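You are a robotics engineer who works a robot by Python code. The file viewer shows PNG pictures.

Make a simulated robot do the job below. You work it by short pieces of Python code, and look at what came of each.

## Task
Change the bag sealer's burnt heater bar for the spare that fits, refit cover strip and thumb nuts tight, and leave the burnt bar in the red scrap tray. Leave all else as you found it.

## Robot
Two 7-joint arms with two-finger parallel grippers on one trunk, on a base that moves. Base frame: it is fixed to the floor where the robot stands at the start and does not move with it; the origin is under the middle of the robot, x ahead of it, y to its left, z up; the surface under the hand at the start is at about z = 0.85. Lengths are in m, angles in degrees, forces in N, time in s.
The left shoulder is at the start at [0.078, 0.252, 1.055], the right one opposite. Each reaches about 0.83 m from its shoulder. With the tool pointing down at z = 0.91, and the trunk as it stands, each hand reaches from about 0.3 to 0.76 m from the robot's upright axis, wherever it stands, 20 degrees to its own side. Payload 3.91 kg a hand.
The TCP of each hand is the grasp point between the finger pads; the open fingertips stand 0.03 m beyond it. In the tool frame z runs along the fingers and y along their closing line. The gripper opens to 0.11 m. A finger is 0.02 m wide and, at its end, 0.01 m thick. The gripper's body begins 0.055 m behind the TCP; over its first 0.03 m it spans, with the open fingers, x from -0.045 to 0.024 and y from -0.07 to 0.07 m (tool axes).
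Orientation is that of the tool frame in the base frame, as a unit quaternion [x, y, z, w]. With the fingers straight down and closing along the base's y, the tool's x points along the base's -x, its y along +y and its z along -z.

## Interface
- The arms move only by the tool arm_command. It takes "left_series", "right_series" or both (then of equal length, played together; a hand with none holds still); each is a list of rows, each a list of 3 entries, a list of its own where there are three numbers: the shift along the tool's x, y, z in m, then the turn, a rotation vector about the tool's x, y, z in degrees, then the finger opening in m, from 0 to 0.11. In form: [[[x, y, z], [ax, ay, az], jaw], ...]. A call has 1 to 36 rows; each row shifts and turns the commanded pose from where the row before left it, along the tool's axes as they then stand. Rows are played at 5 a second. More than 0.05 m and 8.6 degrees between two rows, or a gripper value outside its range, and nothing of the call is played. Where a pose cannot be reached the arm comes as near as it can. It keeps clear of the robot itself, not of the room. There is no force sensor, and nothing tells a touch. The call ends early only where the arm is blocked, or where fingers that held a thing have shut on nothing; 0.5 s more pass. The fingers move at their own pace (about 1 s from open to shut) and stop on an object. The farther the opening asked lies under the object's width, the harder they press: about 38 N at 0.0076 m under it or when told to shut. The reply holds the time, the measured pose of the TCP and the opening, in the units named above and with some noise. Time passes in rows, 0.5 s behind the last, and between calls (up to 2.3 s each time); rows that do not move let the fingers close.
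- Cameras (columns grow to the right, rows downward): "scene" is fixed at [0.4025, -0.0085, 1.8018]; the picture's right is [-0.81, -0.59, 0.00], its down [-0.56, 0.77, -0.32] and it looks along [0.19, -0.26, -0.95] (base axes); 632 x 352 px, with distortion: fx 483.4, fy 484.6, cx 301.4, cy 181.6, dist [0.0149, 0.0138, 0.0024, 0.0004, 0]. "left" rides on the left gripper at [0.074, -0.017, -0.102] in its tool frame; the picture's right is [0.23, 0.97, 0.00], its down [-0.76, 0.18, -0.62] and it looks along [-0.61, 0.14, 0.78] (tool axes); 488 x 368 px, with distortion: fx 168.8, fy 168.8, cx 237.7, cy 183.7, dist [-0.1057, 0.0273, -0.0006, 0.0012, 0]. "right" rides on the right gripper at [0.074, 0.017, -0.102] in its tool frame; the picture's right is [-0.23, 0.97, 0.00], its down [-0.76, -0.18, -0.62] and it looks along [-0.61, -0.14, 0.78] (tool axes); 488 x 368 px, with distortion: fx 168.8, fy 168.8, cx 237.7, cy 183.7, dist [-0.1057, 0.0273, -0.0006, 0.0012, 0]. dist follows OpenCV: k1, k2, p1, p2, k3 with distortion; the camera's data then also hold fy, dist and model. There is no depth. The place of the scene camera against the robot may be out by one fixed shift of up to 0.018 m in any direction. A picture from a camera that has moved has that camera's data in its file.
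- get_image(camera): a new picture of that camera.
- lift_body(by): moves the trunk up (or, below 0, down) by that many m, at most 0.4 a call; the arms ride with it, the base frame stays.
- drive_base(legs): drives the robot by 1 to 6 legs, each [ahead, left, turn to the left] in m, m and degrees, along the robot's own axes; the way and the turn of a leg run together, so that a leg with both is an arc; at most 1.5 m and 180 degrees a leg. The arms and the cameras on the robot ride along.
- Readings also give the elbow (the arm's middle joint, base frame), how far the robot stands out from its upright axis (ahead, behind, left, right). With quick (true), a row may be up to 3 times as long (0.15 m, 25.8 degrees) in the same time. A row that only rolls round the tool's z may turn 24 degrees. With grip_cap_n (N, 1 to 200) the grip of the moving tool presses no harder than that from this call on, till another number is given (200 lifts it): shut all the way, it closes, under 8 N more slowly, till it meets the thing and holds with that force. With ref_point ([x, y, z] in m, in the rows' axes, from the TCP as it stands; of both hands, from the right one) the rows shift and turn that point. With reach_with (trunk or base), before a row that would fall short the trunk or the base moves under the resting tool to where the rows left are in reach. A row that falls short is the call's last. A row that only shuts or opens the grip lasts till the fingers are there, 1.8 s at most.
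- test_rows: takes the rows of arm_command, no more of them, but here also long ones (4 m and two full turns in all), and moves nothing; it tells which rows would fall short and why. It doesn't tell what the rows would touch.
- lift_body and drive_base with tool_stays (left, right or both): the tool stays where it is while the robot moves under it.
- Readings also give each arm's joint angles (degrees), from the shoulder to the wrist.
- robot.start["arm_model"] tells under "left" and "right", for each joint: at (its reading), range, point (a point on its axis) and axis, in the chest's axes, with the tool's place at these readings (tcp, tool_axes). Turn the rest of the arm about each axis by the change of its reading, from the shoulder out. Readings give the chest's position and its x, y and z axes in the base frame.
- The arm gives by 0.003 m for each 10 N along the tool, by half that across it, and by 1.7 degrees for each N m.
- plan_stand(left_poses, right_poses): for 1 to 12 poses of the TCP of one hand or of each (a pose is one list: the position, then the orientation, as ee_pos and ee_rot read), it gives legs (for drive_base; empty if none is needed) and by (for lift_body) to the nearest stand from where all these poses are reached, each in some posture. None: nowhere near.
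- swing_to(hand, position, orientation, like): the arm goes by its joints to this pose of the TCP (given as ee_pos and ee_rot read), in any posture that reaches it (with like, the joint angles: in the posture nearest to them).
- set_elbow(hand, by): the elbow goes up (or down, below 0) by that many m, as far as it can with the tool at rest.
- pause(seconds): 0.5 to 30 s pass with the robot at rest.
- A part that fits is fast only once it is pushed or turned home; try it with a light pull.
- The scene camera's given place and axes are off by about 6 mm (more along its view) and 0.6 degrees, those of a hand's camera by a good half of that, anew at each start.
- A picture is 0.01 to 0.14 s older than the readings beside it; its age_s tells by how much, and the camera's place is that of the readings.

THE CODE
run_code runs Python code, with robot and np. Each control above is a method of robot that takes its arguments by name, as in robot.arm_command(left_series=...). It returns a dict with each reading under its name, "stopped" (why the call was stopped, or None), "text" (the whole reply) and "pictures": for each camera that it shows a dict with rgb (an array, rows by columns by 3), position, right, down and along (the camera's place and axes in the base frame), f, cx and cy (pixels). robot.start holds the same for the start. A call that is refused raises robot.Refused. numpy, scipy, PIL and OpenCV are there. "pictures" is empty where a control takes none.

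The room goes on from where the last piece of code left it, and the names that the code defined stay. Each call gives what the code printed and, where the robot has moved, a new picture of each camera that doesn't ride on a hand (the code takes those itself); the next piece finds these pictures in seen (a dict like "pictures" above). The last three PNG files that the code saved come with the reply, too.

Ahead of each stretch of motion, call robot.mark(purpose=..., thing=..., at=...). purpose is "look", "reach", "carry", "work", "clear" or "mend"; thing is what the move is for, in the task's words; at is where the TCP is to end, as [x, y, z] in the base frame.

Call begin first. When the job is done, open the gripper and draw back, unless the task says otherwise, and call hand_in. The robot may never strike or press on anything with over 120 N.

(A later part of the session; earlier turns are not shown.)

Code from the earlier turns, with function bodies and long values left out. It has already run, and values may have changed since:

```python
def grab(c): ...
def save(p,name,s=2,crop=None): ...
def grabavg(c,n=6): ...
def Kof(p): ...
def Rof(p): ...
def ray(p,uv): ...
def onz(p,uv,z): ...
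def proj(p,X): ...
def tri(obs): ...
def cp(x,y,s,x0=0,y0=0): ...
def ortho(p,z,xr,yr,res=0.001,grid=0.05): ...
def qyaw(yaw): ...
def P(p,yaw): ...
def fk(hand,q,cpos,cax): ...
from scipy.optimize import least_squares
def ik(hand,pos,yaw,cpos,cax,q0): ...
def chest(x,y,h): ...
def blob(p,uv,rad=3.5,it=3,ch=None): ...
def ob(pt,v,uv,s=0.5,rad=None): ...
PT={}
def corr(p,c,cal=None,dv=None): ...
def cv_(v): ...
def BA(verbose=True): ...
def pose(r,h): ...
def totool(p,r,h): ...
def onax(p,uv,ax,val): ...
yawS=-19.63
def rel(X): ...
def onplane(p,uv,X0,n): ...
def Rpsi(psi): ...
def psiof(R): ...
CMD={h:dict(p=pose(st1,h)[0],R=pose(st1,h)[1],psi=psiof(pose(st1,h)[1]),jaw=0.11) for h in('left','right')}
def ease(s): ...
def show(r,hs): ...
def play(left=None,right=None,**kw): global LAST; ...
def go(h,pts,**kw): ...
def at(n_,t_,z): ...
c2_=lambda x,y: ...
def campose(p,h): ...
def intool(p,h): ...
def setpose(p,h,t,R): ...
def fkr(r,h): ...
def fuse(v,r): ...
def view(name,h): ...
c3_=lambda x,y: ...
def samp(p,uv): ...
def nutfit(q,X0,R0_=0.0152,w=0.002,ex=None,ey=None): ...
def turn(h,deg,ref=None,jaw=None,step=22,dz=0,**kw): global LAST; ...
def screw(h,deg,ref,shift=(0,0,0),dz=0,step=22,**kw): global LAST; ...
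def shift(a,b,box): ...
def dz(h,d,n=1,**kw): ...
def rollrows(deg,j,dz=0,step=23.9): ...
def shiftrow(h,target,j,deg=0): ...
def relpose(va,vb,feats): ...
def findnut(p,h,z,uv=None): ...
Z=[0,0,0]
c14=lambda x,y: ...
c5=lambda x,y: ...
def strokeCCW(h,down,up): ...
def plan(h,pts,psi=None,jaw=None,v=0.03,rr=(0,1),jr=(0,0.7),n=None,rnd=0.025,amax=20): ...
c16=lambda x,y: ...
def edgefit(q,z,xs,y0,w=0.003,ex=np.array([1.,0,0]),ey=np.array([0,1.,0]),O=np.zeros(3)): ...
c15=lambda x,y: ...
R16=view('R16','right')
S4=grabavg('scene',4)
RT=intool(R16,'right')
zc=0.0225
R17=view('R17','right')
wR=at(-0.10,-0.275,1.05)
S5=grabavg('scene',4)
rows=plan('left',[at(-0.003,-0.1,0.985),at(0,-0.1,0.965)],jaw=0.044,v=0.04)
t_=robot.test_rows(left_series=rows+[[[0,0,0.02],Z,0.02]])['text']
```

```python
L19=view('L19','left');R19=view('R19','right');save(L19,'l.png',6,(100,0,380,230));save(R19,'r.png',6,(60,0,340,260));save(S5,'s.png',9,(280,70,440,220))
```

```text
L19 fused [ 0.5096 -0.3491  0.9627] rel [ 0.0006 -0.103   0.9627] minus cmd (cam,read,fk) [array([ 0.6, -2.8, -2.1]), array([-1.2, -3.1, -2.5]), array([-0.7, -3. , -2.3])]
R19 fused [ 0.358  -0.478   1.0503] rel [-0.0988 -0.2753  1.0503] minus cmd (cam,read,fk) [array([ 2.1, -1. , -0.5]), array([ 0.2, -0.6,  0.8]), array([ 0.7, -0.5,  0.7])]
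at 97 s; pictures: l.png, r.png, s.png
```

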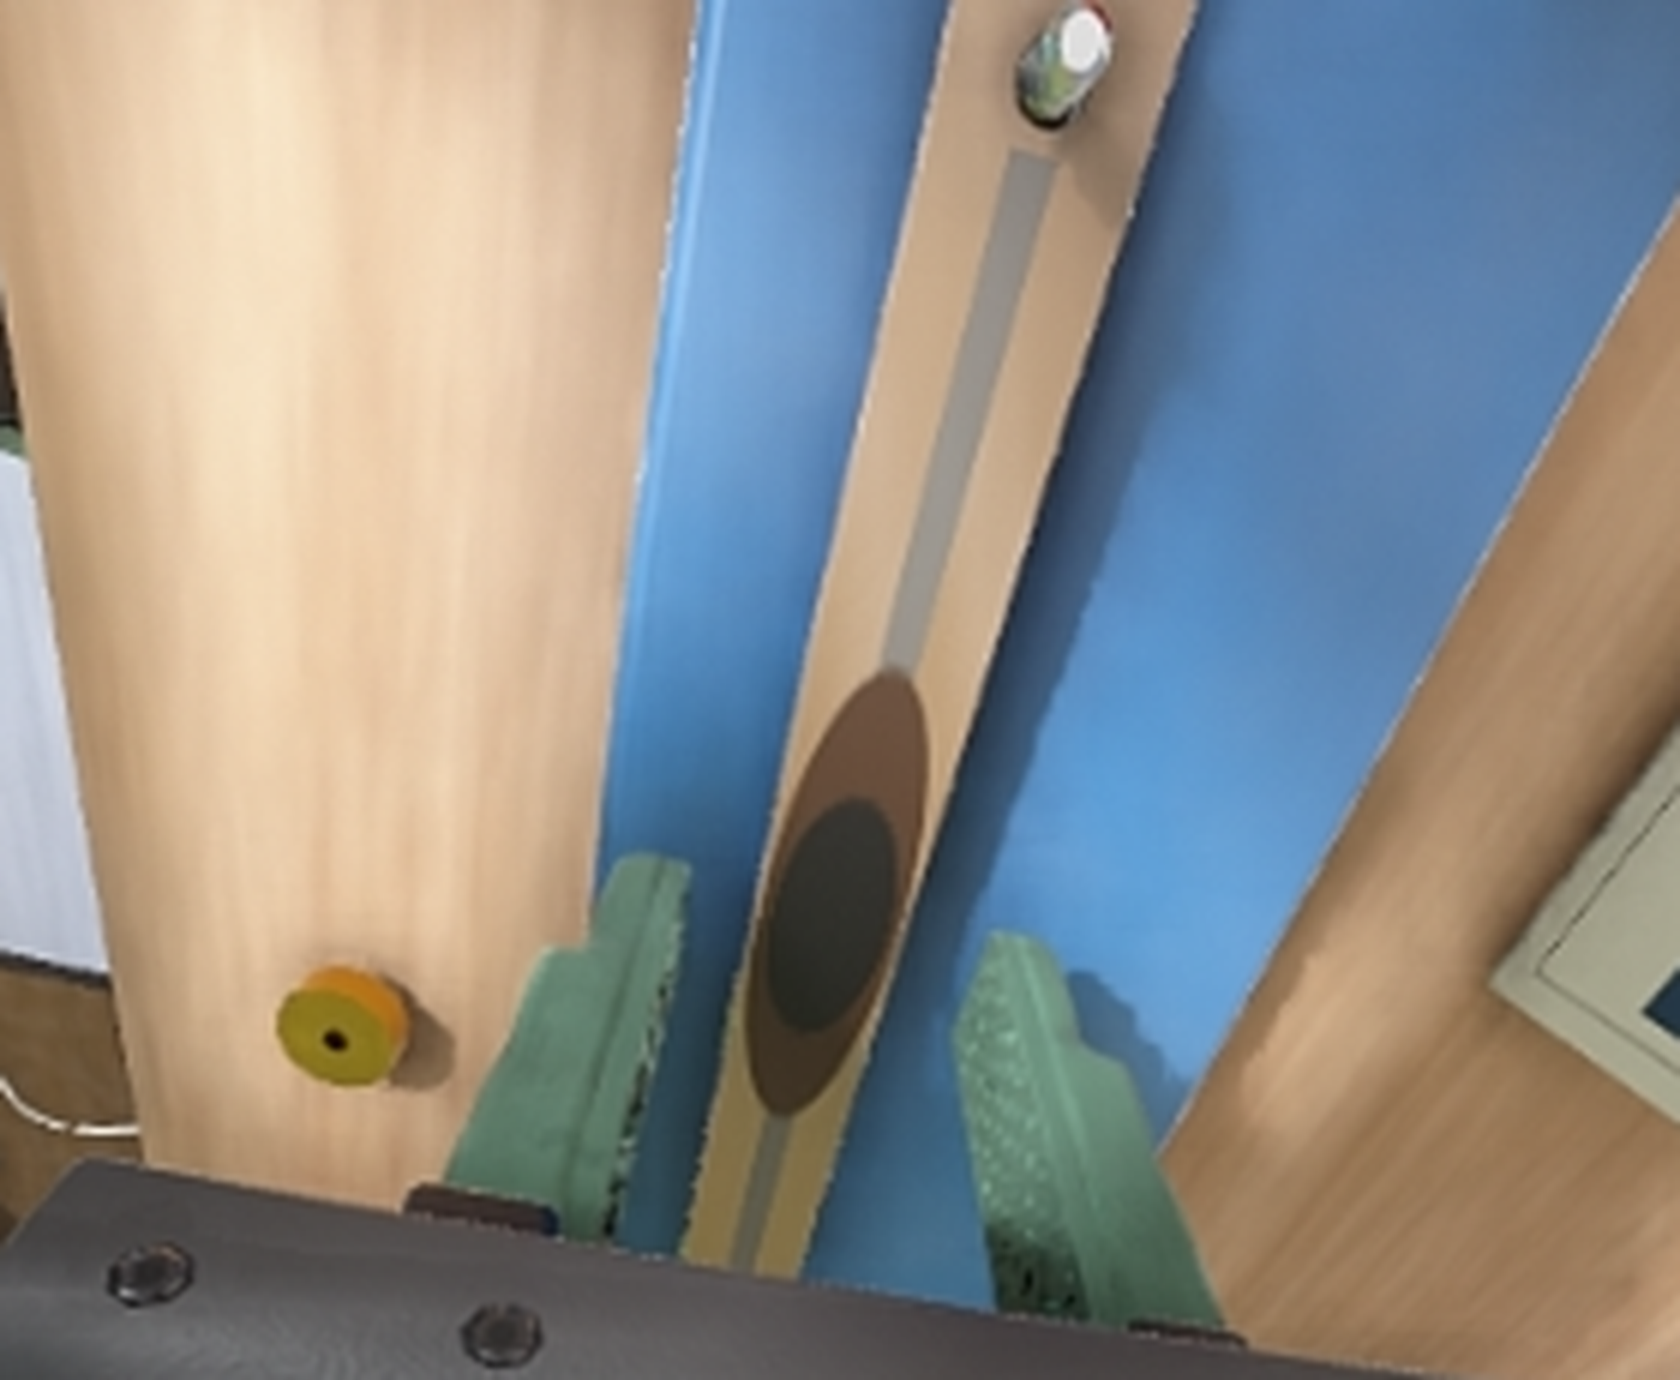

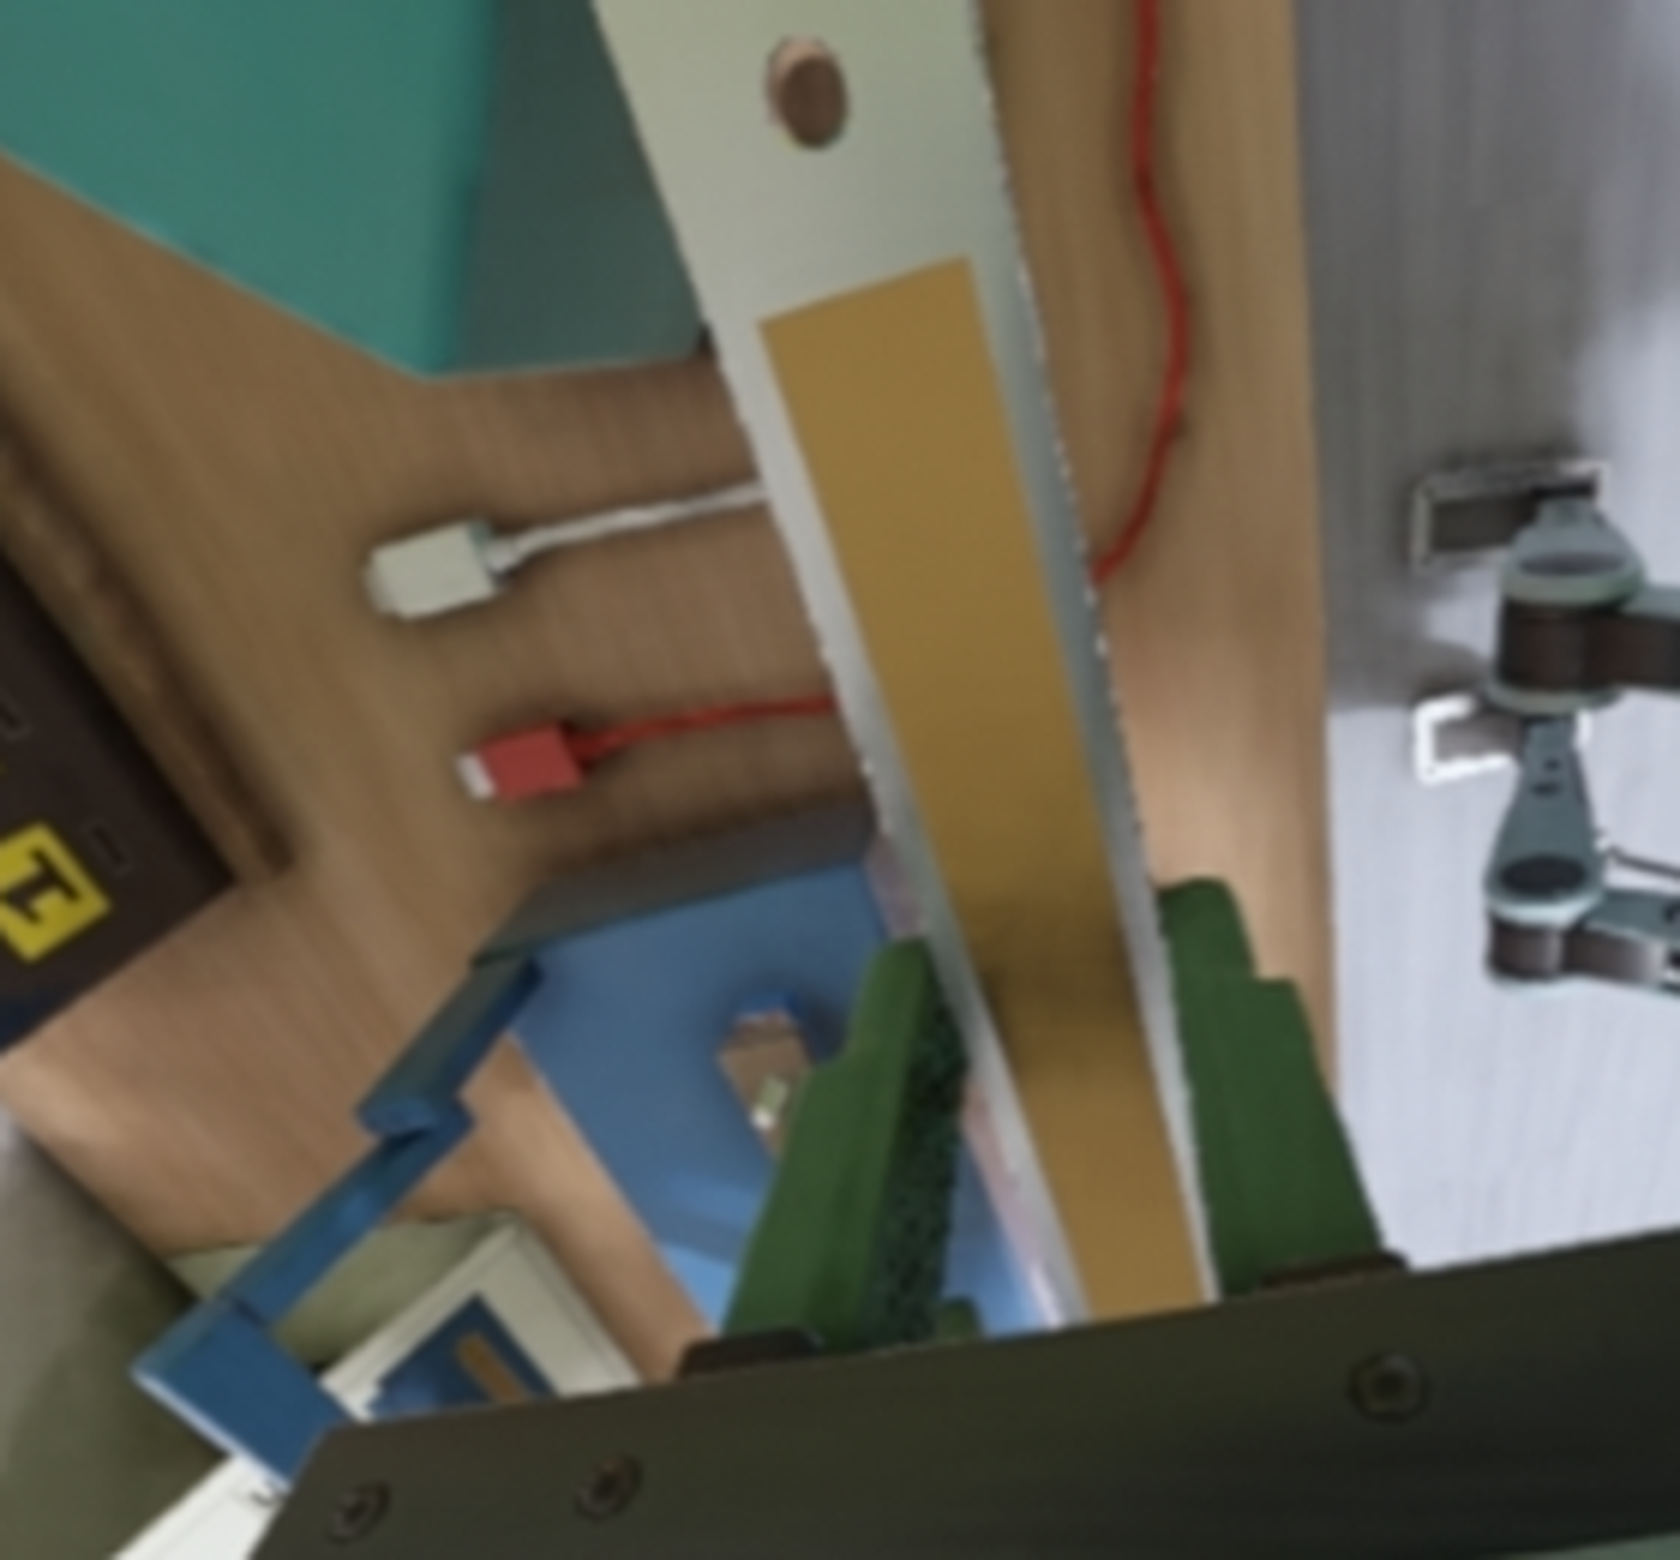

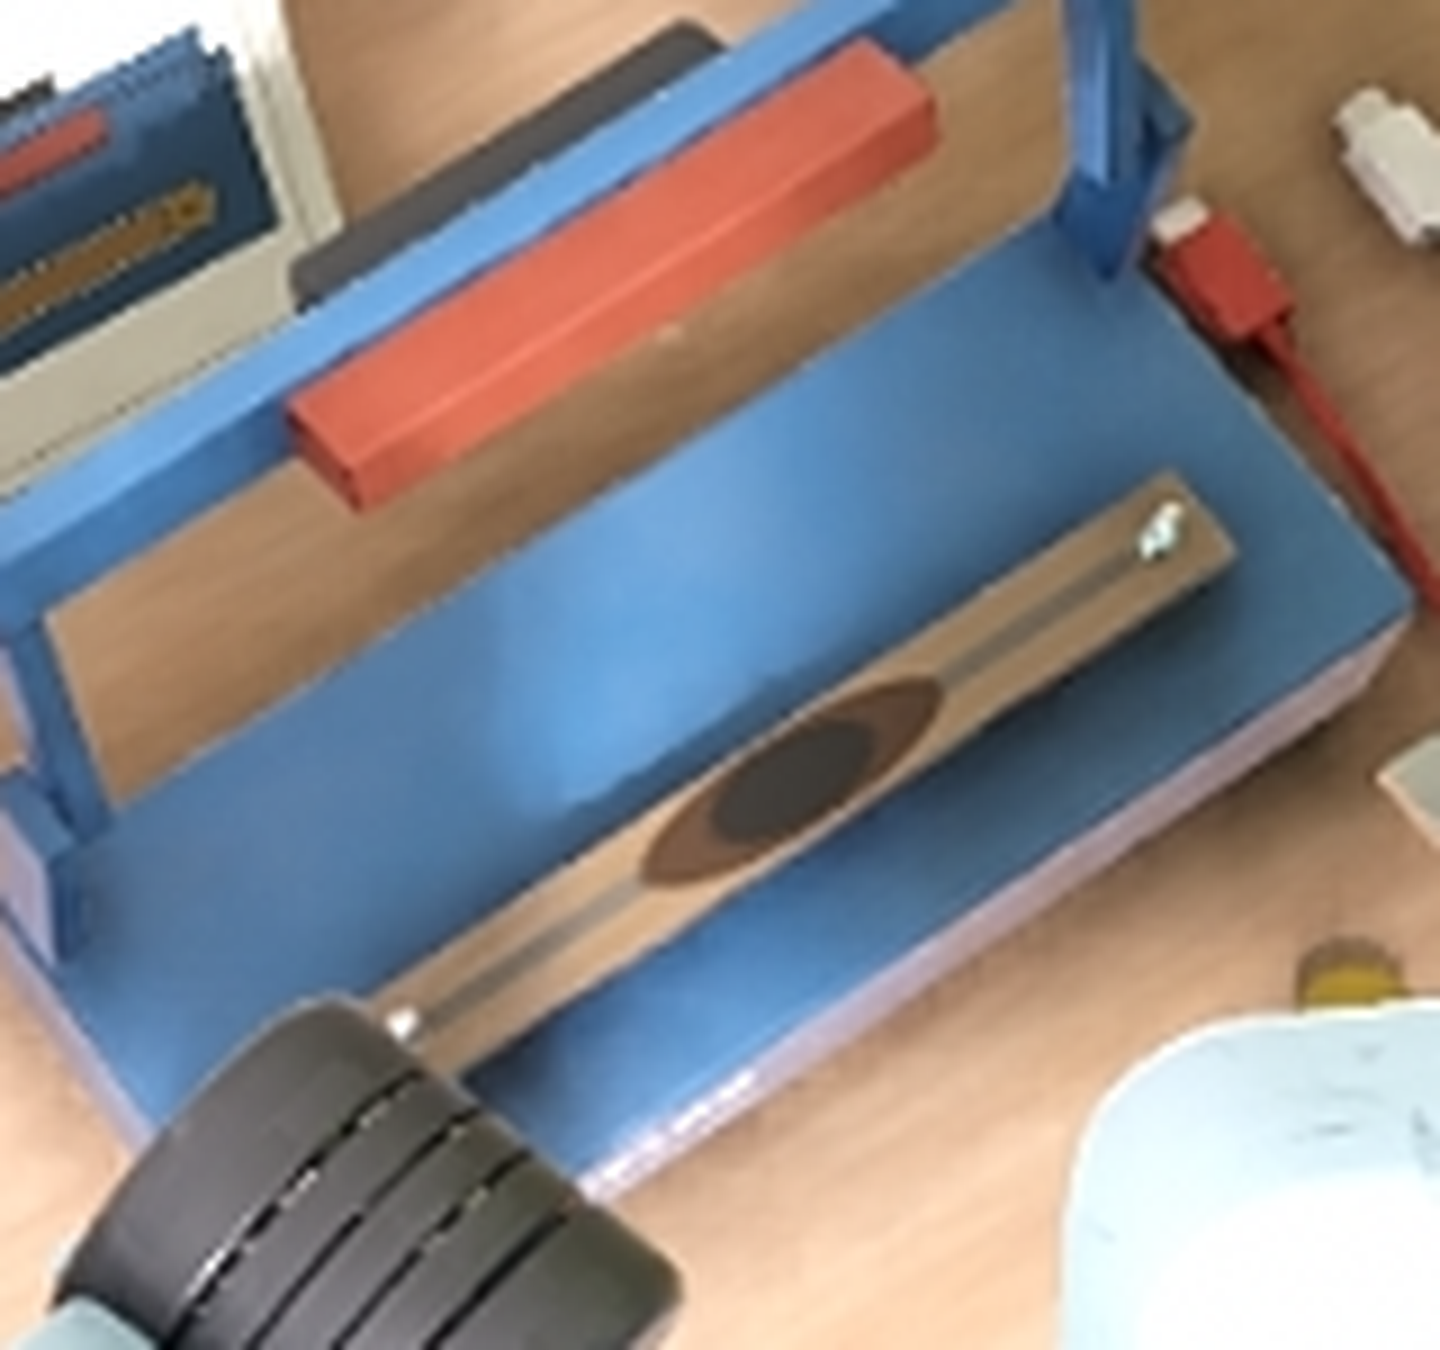

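```python
def barline(p,h,z,x0=-0.05,x1=0.08,yc=0):
    q=intool(p,h);xs=np.linspace(x0,x1,70)
    a,b=edgefit(q,z,xs,yc-0.012,0.003),edgefit(q,z,xs,yc+0.012,0.003)
    return dict(y=round((a[0]+b[0])/2,2),w=round(b[0]-a[0],2),ang=round((a[1]+b[1])/2,3),conv=round(b[1]-a[1],3),e=(a[2],b[2]))
bl=barline(L19,'left',0.0357);print(bl,onz(intool(L19,'left'),c15(1053,85),0.0357))
c=CMD['left']
play(left=plan('left',[c['p']+c['R']@np.array([0.006,bl['y']/1000,0.015])],n=3)+[[Z,Z,0.016]])
```

```text
{'y': np.float64(-0.14), 'w': np.float64(23.64), 'ang': np.float64(-0.277), 'conv': np.float64(0.061), 'e': (0.27, 0.13)} [ 0.1015 -0.0004  0.0357]
t 98.8 left pos [ 0.5116 -0.3408  0.9488] rel [-0.0003 -0.0945  0.9488] psi -90.07 err mm [-0.3 -0.4 -1.2] rot [ 0.    0.   -0.07] gap 0.0231 q [146.7, -7.2, -111.1, 66.1, -58.0, 79.6, 157.1] STOP: None
at 99 s; pictures: scene
```

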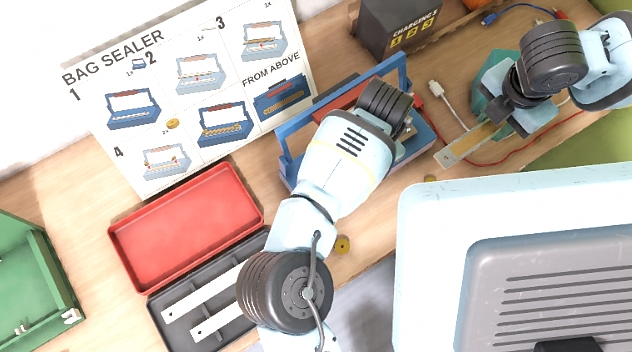

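```python
L20=view('L20','left');R20=view('R20','right');BAR0=dict(CMD['left']);S6=grabavg('scene',4)
print(barline(L20,'left',0.0215,0.015,0.09))
save(L20,'l.png',3.5);save(L20,'r.png',16,(240,0,330,60))
# red tray and spare from earlier pictures
for nm,u,u2 in [('fr',(790,665),(985,330)),('br',(686,484),(1240,443))]:print(nm,tri([(cv_('S0'),cp(*u,3)),(cv_('L18'),cp(*u2,3))]))
RC=np.array([onz(cv_('S0'),cp(*u,3),0.878) for u in[(792,668),(686,482),(320,690),(425,886)]]);print(RC,RC.mean(0),rel(RC.mean(0)))
print('manual corner',tri([(cv_('L19'),c15(1490,985)),(cv_('R15'),c15(120,878)),(cv_('R19'),cp(510,1222,6,60,0))]))
print('manual top',[ (z,rel(onz(cv_('S0'),cp(185,230,3),z)),rel(onz(cv_('S0'),cp(428,600,3),z))) for z in(0.86,1.0,1.05,1.1,1.15)])
```

```text
L20 fused [ 0.5117 -0.3422  0.9486] rel [ 0.0003 -0.0957  0.9486] minus cmd (cam,read,fk) [array([ 0.1, -2.2, -1.1]), array([-0.3, -0.4, -1.2]), array([-0.4, -2.7, -1.8])]
R20 fused [ 0.3578 -0.4785  1.0503] rel [-0.0989 -0.2758  1.0503] minus cmd (cam,read,fk) [array([ 2. , -1.3, -0.5]), array([ 0.1, -0.9,  0.8]), array([ 0.3, -1.3,  0.7])]
{'y': np.float64(-0.4), 'w': np.float64(24.12), 'ang': np.float64(-0.033), 'conv': np.float64(-0.16), 'e': (0.06, 0.06)}
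fr (array([ 0.612 , -0.14  ,  0.8494]), [0.0008, 0.0008])
br (array([ 0.7381, -0.1942,  0.8783]), [0.0004, 0.0004])
[[ 0.6033 -0.1357  0.878 ]
 [ 0.7389 -0.1957  0.878 ]
 [ 0.8405  0.0527  0.878 ]
 [ 0.7034  0.1049  0.878 ]] [ 0.7215 -0.0435  0.878 ] [0.0976 0.2561 0.878 ]
manual corner (array([ 0.6683, -0.419 ,  0.859 ]), [0.0015, 0.0021, 0.0035])
manual top [(0.86, array([0.5463, 0.314 , 0.86  ]), array([0.1988, 0.3032, 0.86  ])), (1.0, array([0.433 , 0.2951, 1.    ]), array([0.1377, 0.286 , 1.    ])), (1.05, array([0.3925, 0.2884, 1.05  ]), array([0.1159, 0.2799, 1.05  ])), (1.1, array([0.352 , 0.2817, 1.1   ]), array([0.094 , 0.2737, 1.1   ])), (1.15, array([0.3115, 0.2749, 1.15  ]), array([0.0722, 0.2676, 1.15  ]))]
at 99 s; pictures: l.png, r.png
```

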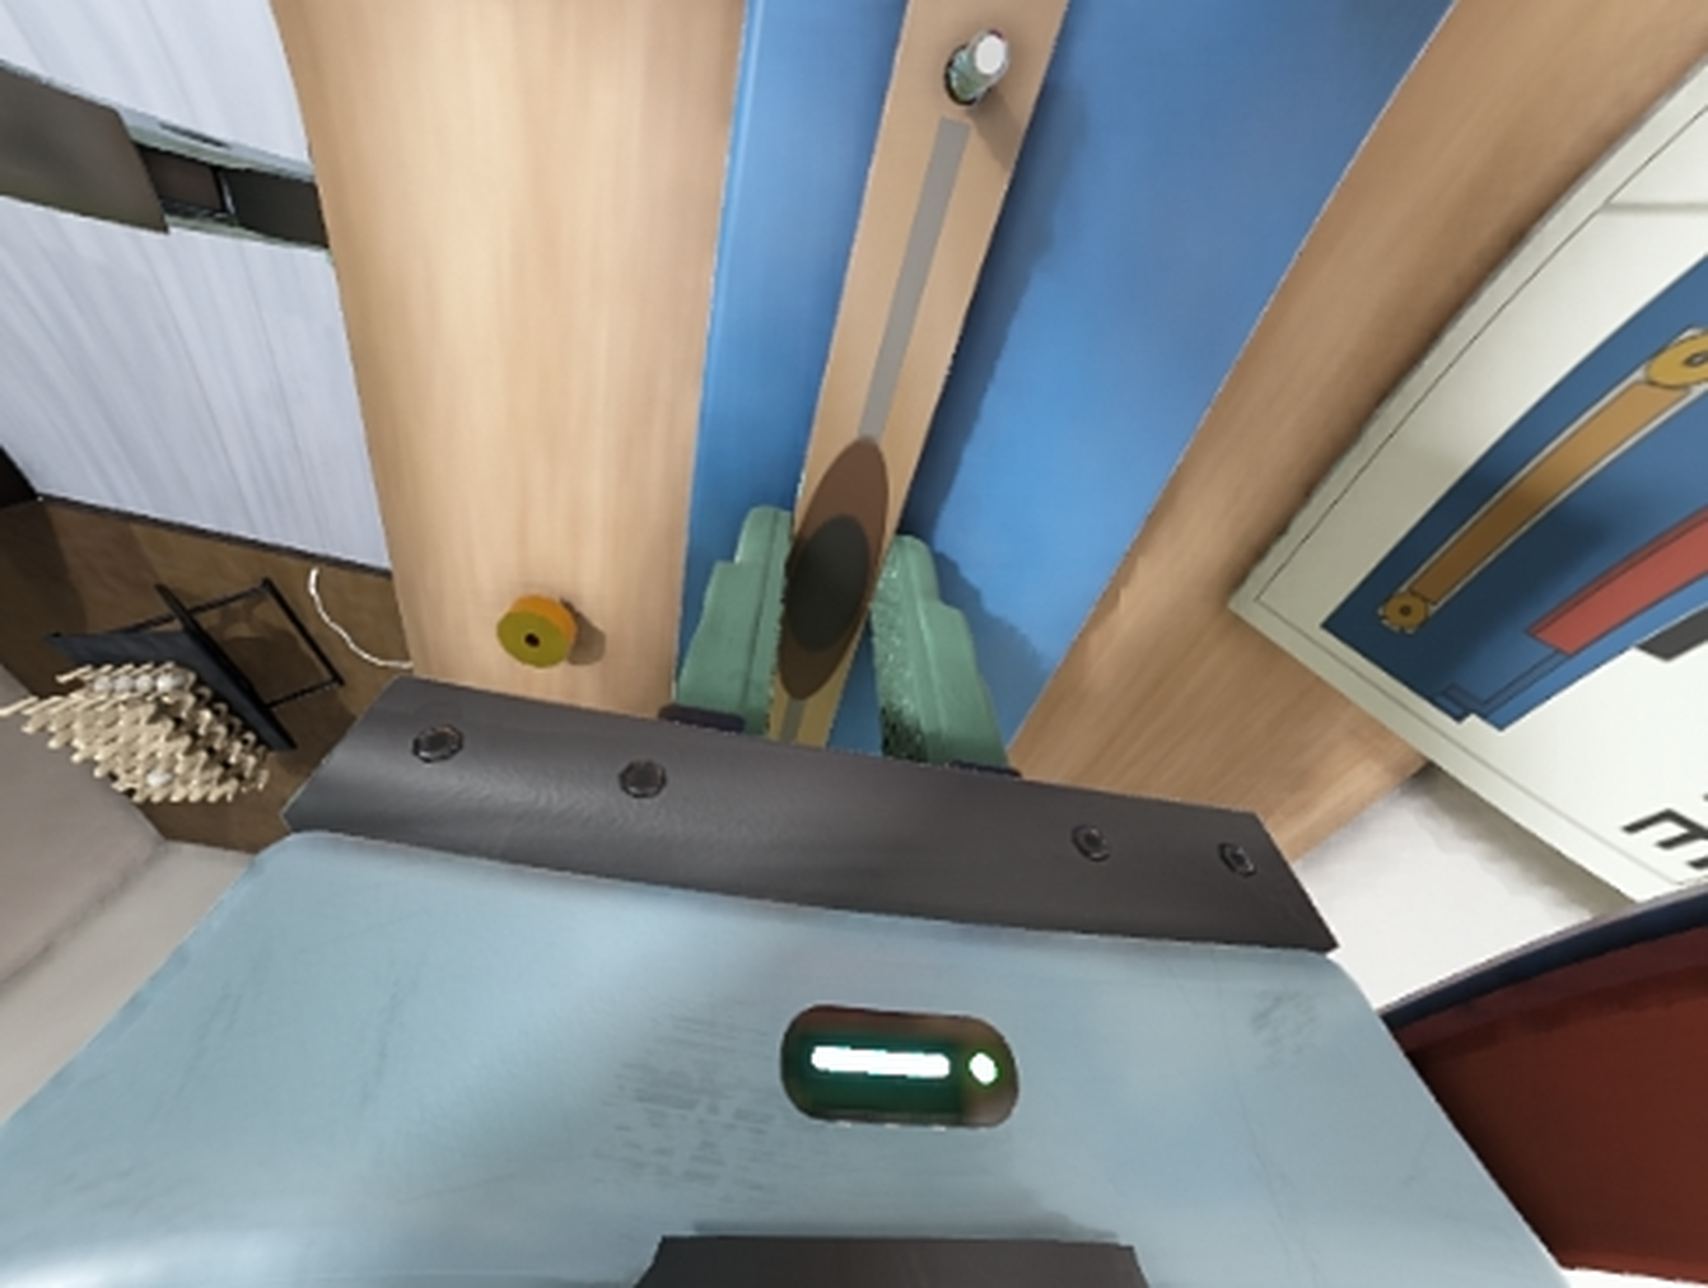

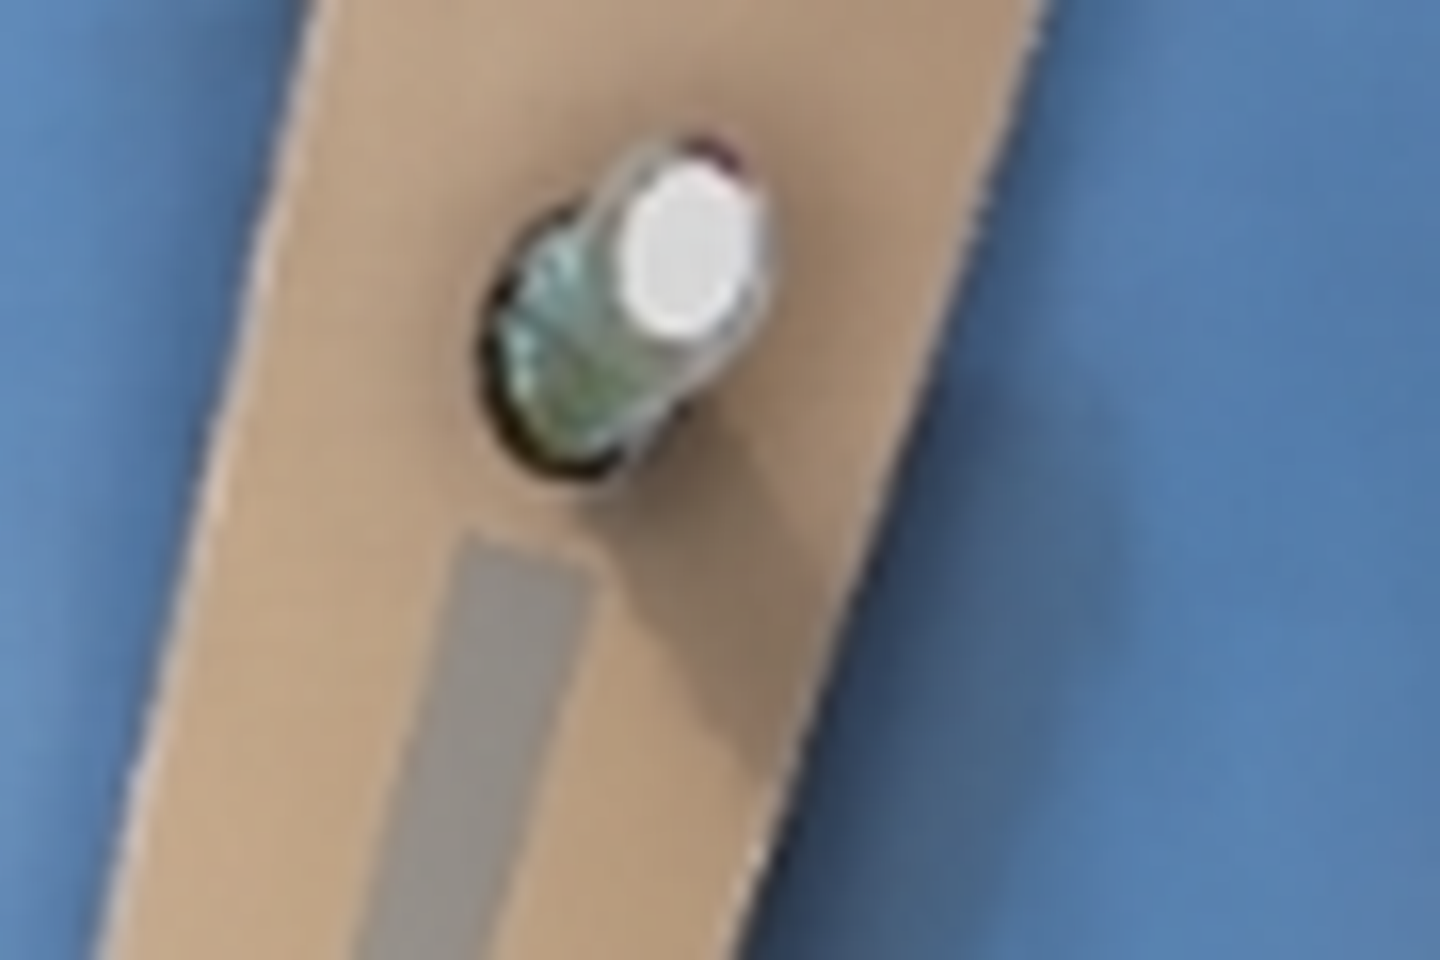

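```python
red=at(0.095,0.26,0.885)
robot.mark(purpose='carry',thing='burnt heater bar',at=red.tolist())
r=play(left=[[[0,0,-d],Z,0.016] for d in(0.004,0.006,0.008,0.008)])
L21=view('L21','left');BAR1=dict(CMD['left']);b=barline(L21,'left',0.0215,0.015,0.09);print(b,shift(L20,L21,(228,120,252,160)))
save(L21,'r.png',16,(240,0,330,60))
if r['left_ee_pos'][2]>0.972 and not r['stopped'] and abs(b['w']-24.1)<0.5:
    rows=plan('left',[at(-0.004,-0.07,0.988),at(-0.004,0.12,0.985),red+[0,0,0.07],red+[0,0,0.003]],psi=267.3,v=0.047,rnd=0.05)
    t_=robot.test_rows(left_series=rows)['text'];print(len(rows),t_)
    if t_.startswith('every'):
        play(left=rows);L22=view('L22','left');save(L22,'l.png',3.5)
```

```text
t 100.1 left pos [ 0.5116 -0.3401  0.9751] rel [-0.0005 -0.0938  0.9751] psi -90.07 err mm [-0.3  0.3 -0.9] rot [ 0.    0.   -0.07] gap 0.0231 q [148.7, -6.9, -109.6, 64.9, -56.8, 82.4, 156.2] STOP: None
L21 fused [ 0.5118 -0.3405  0.9746] rel [-0.0002 -0.0941  0.9746] minus cmd (cam,read,fk) [array([-0.2, -0. , -1.8]), array([-0.3,  0.3, -0.9]), array([ 0.2, -0.6, -1.4])]
{'y': np.float64(-0.39), 'w': np.float64(24.01), 'ang': np.float64(-0.047), 'conv': np.float64(-0.01), 'e': (0.08, 0.05)} (array([0.09, 0.06]), 0.994)
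13 every row is in reach
t 103.2 left pos [ 0.7208 -0.0386  0.8881] rel [0.0953 0.2604 0.8881] psi -92.80 err mm [0.4 0.3 0.1] rot [ 0.1   0.06 -0.1 ] gap 0.0231 q [142.5, 35.1, -120.1, 76.7, -69.5, 76.8, 123.6] STOP: None
L22 fused [ 0.7208 -0.0399  0.8881] rel [0.0957 0.2592 0.8881] minus cmd (cam,read,fk) [array([-0. , -1.9, -0.1]), array([0.4, 0.3, 0.1]), array([ 0.8, -1.3,  0.2])]
at 103 s; pictures: scene, r.png, l.png
```

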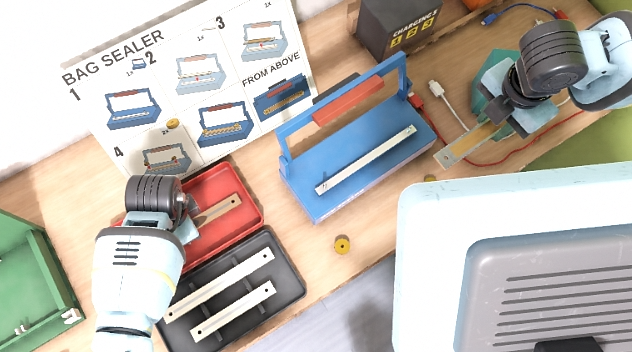

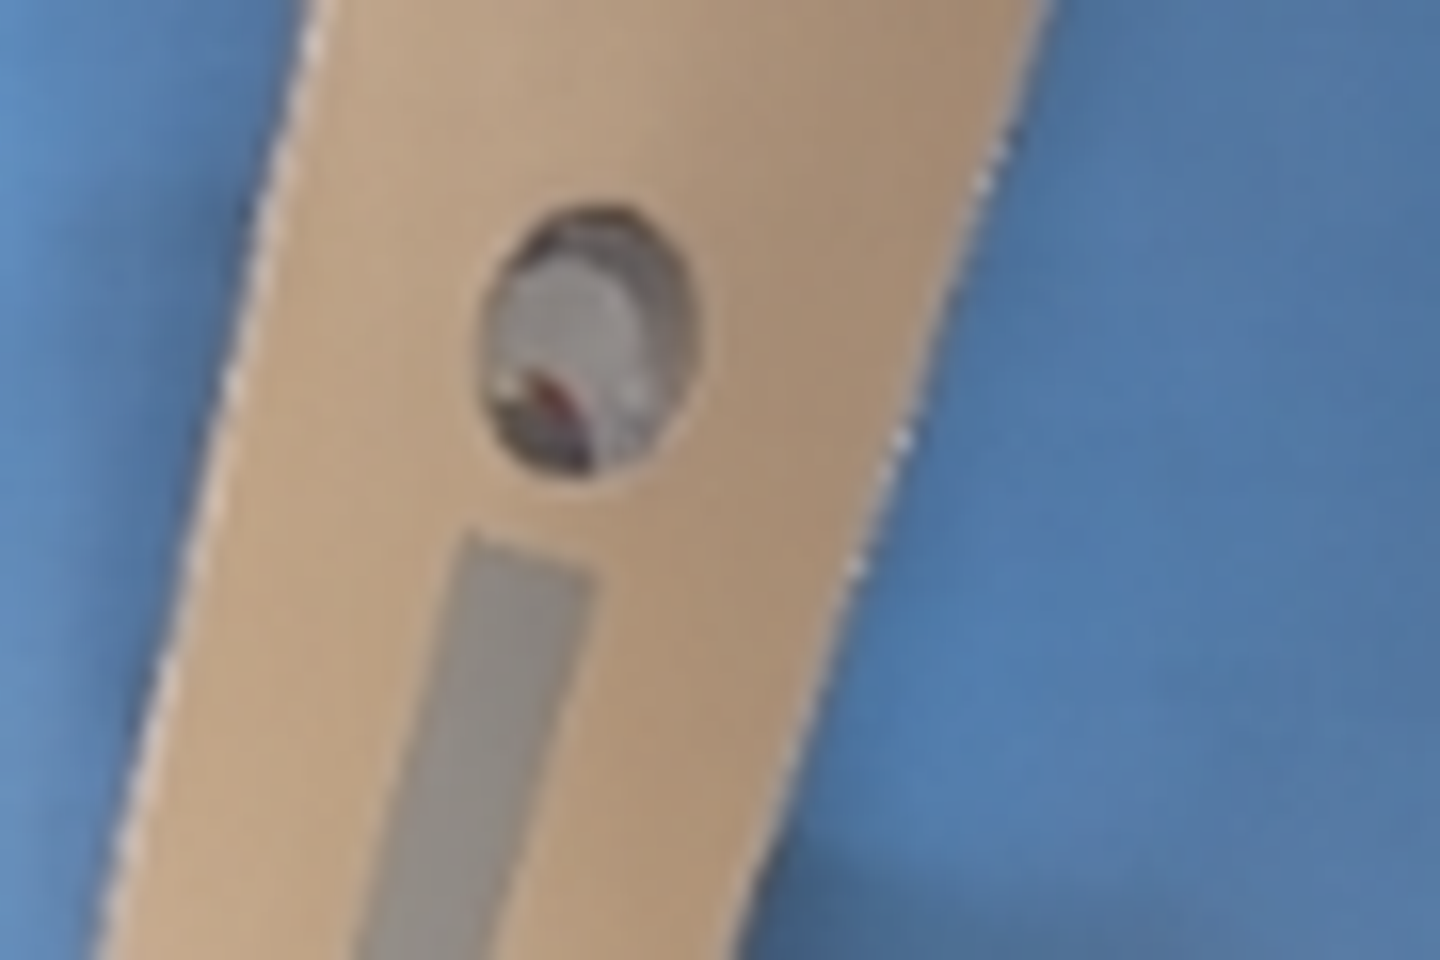

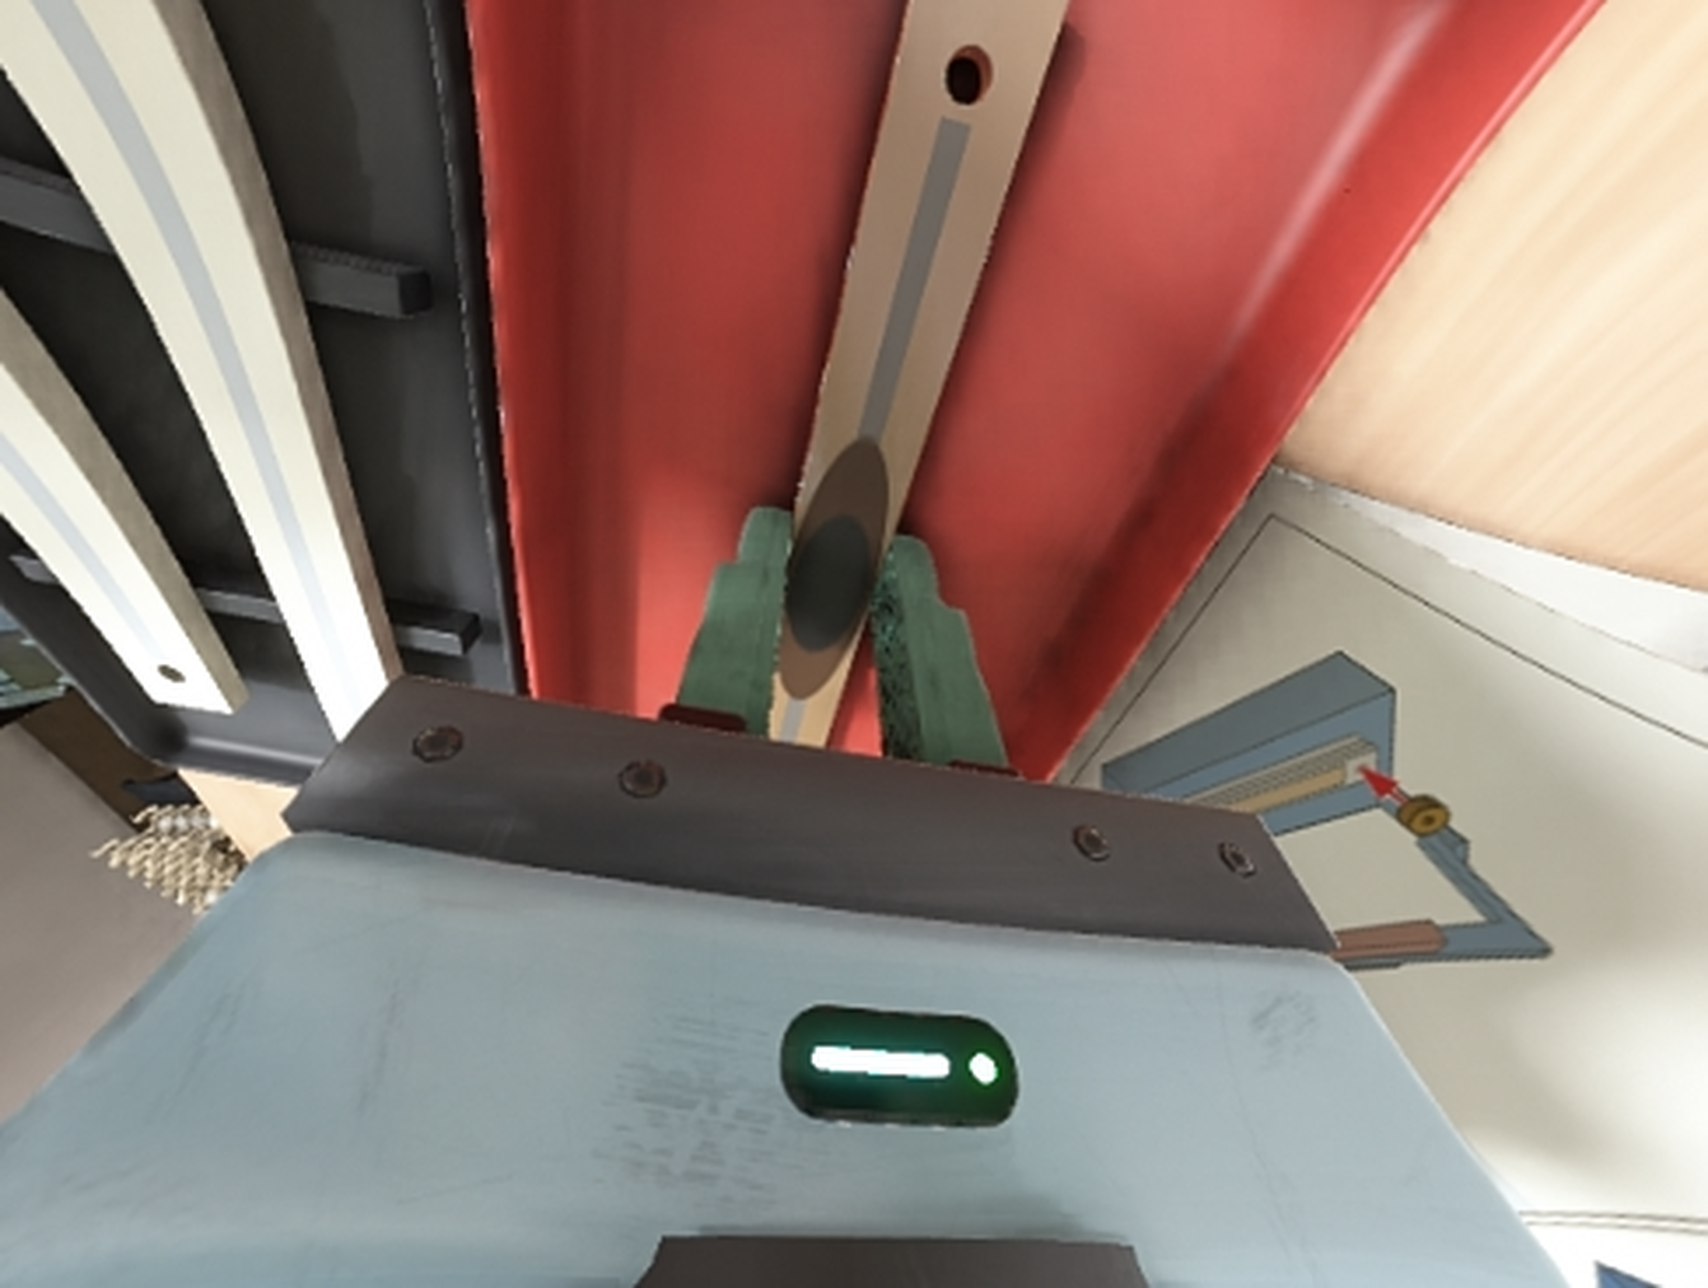

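```python
L22=view('L22','left');S7=grabavg('scene',6);R21=view('R21','right')
ob('h1','L18',cp(905,213,3),.3);ob('h3','L18',cp(790,54,3),.4);ob('h3','L22',cp(171,673,3.5),.3)
BA(False);print(PT['h1'],PT['h2'],PT['h3'],PT['nA'],PT['nB'])
LT=intool(L22,'left');hole0=onz(LT,cp(589,341,16,240,0),0.0215);print(hole0)
d=PT['h2']-PT['h1'];d[2]=0;d/=np.linalg.norm(d);psiSp=270-np.degrees(np.arctan2(d[0],d[1]))-yawS
gS=PT['h2']-d*hole0[0]+[0,0,0.0215];print(gS,psiSp)
play(left=[[[0,0,0.0025],Z,0.016],[Z,Z,0.042]]);L23=view('L23','left');print(barline(L23,'left',0.0215,0.015,0.09))
robot.mark(purpose='reach',thing='long spare heater bar',at=gS.tolist())
play(left=plan('left',[CMD['left']['p']+[0,0,0.05],np.r_[gS[:2],0.94],gS+[0,0,0.016]],psi=psiSp,v=0.04))
```

```text
L22 fused [ 0.7208 -0.0399  0.8881] rel [0.0957 0.2592 0.8881] minus cmd (cam,read,fk) [array([-0. , -1.9, -0.1]), array([0.4, 0.3, 0.1]), array([ 0.8, -1.3,  0.2])]
R21 fused [ 0.3577 -0.4785  1.05  ] rel [-0.0989 -0.2759  1.05  ] minus cmd (cam,read,fk) [array([ 1.8, -1.4, -0.7]), array([-0. , -1. ,  0.6]), array([ 0.3, -1.1,  0.2])]
cost 51.00214335140067 145
scene [-9.7026  1.2614 10.6587] [-0.2436 -0.2621  0.2112] sd [4.3 4.7 2.5]
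left [ 0.1898  0.8971 -1.2196] [ 0.084   0.0033 -0.2622] sd [0.5 1.3 1.5]
right [ 1.562  -1.6624 -0.1663] [-0.2268  0.1821  0.0485] sd [0.8 1.3 1.7]
[ 0.563  -0.086   0.8747] [0.6387 0.0994 0.8746] [ 0.5223 -0.0373  0.8747] [ 0.5436 -0.2518  0.9479] [ 0.4768 -0.4401  0.9481]
[ 0.0961 -0.0004  0.0215]
[0.6024 0.0105 0.8961] 267.42960845866327
t 103.9 left pos [ 0.7208 -0.0393  0.8846] rel [0.0955 0.2597 0.8846] psi -92.80 err mm [ 0.4 -0.4 -0.9] rot [ 0.1   0.06 -0.1 ] gap 0.0422 q [142.2, 35.2, -120.2, 77.0, -69.7, 76.4, 123.7] STOP: None
L23 fused [ 0.7209 -0.0399  0.8843] rel [0.0958 0.2592 0.8843] minus cmd (cam,read,fk) [array([ 1. , -1.5, -1.5]), array([ 0.4, -0.4, -0.9]), array([-0.1, -1.1, -1.3])]
{'y': np.float64(-0.29), 'w': np.float64(23.9), 'ang': np.float64(-0.074), 'conv': np.float64(0.057), 'e': (0.1, 0.09)}
t 105.7 left pos [0.6005 0.0101 0.9117] rel [-0.0344  0.2658  0.9117] psi -92.80 err mm [-1.9 -0.4 -0.4] rot [ 0.1   0.06 -0.23] gap 0.0422 q [149.3, 53.2, -115.9, 111.1, -76.6, 80.9, 141.9] STOP: None
at 106 s; pictures: scene
```

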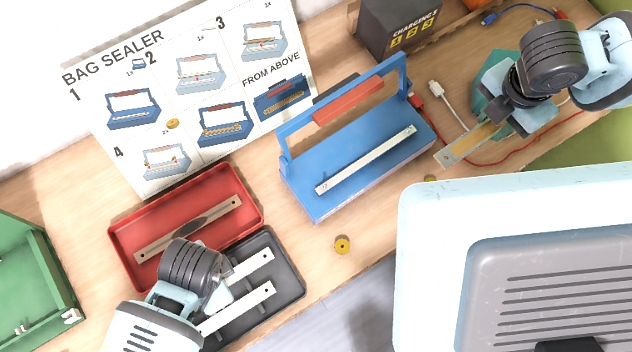

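```python
L24=view('L24','left');zz=campose(L24,'left')[0][2]-PT['h2'][2];print(zz,barline(L24,'left',zz))
def circfit(q,X0,r0,w=0.0012):
    X=np.array(X0,float);th=np.radians(np.arange(0,360,6));dirs=np.stack([np.cos(th),np.sin(th),0*th],1)
    for it in range(3):
        rs=np.linspace(r0-w,r0+w,31);I=samp(q,proj(q,(X+dirs[:,None]*rs[None,:,None]).reshape(-1,3))).reshape(len(th),len(rs),3)
        g=np.linalg.norm(np.diff(I,axis=1),axis=2);rm=(rs[1:]+rs[:-1])/2;gw=np.clip(g-0.6*g.max(1,keepdims=True),0,None);re=(gw*rm).sum(1)/gw.sum(1);E=dirs[:,:2]*re[:,None]
        r=least_squares(lambda x:(np.linalg.norm(E-x[:2],axis=1)-x[2])*1000,[0,0,r0],loss='cauchy',f_scale=0.1,x_scale=.001);X[:2]+=r.x[:2];w=max(w*0.7,0.0006)
    return X,round(r.x[2]*2000,2),round(float(np.median(abs(r.fun))),2)
print(circfit(intool(L22,'left'),hole0,0.0037,0.0007))
save(L24,'l.png',3.5);save(L24,'r.png',16,(240,0,330,60))
```

```text
L24 fused [0.6014 0.0102 0.911 ] rel [-0.0336  0.2662  0.911 ] minus cmd (cam,read,fk) [array([ 0.1, -0.5, -2.6]), array([-1.9, -0.4, -0.4]), array([-1.2,  0.1, -0.4])]
0.03634425184161516 {'y': np.float64(0.78), 'w': np.float64(24.36), 'ang': np.float64(-0.222), 'conv': np.float64(-0.022), 'e': (0.11, 0.08)}
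(array([ 0.0959, -0.0004,  0.0215]), np.float64(7.41), 0.04)
at 106 s; pictures: l.png, r.png
```

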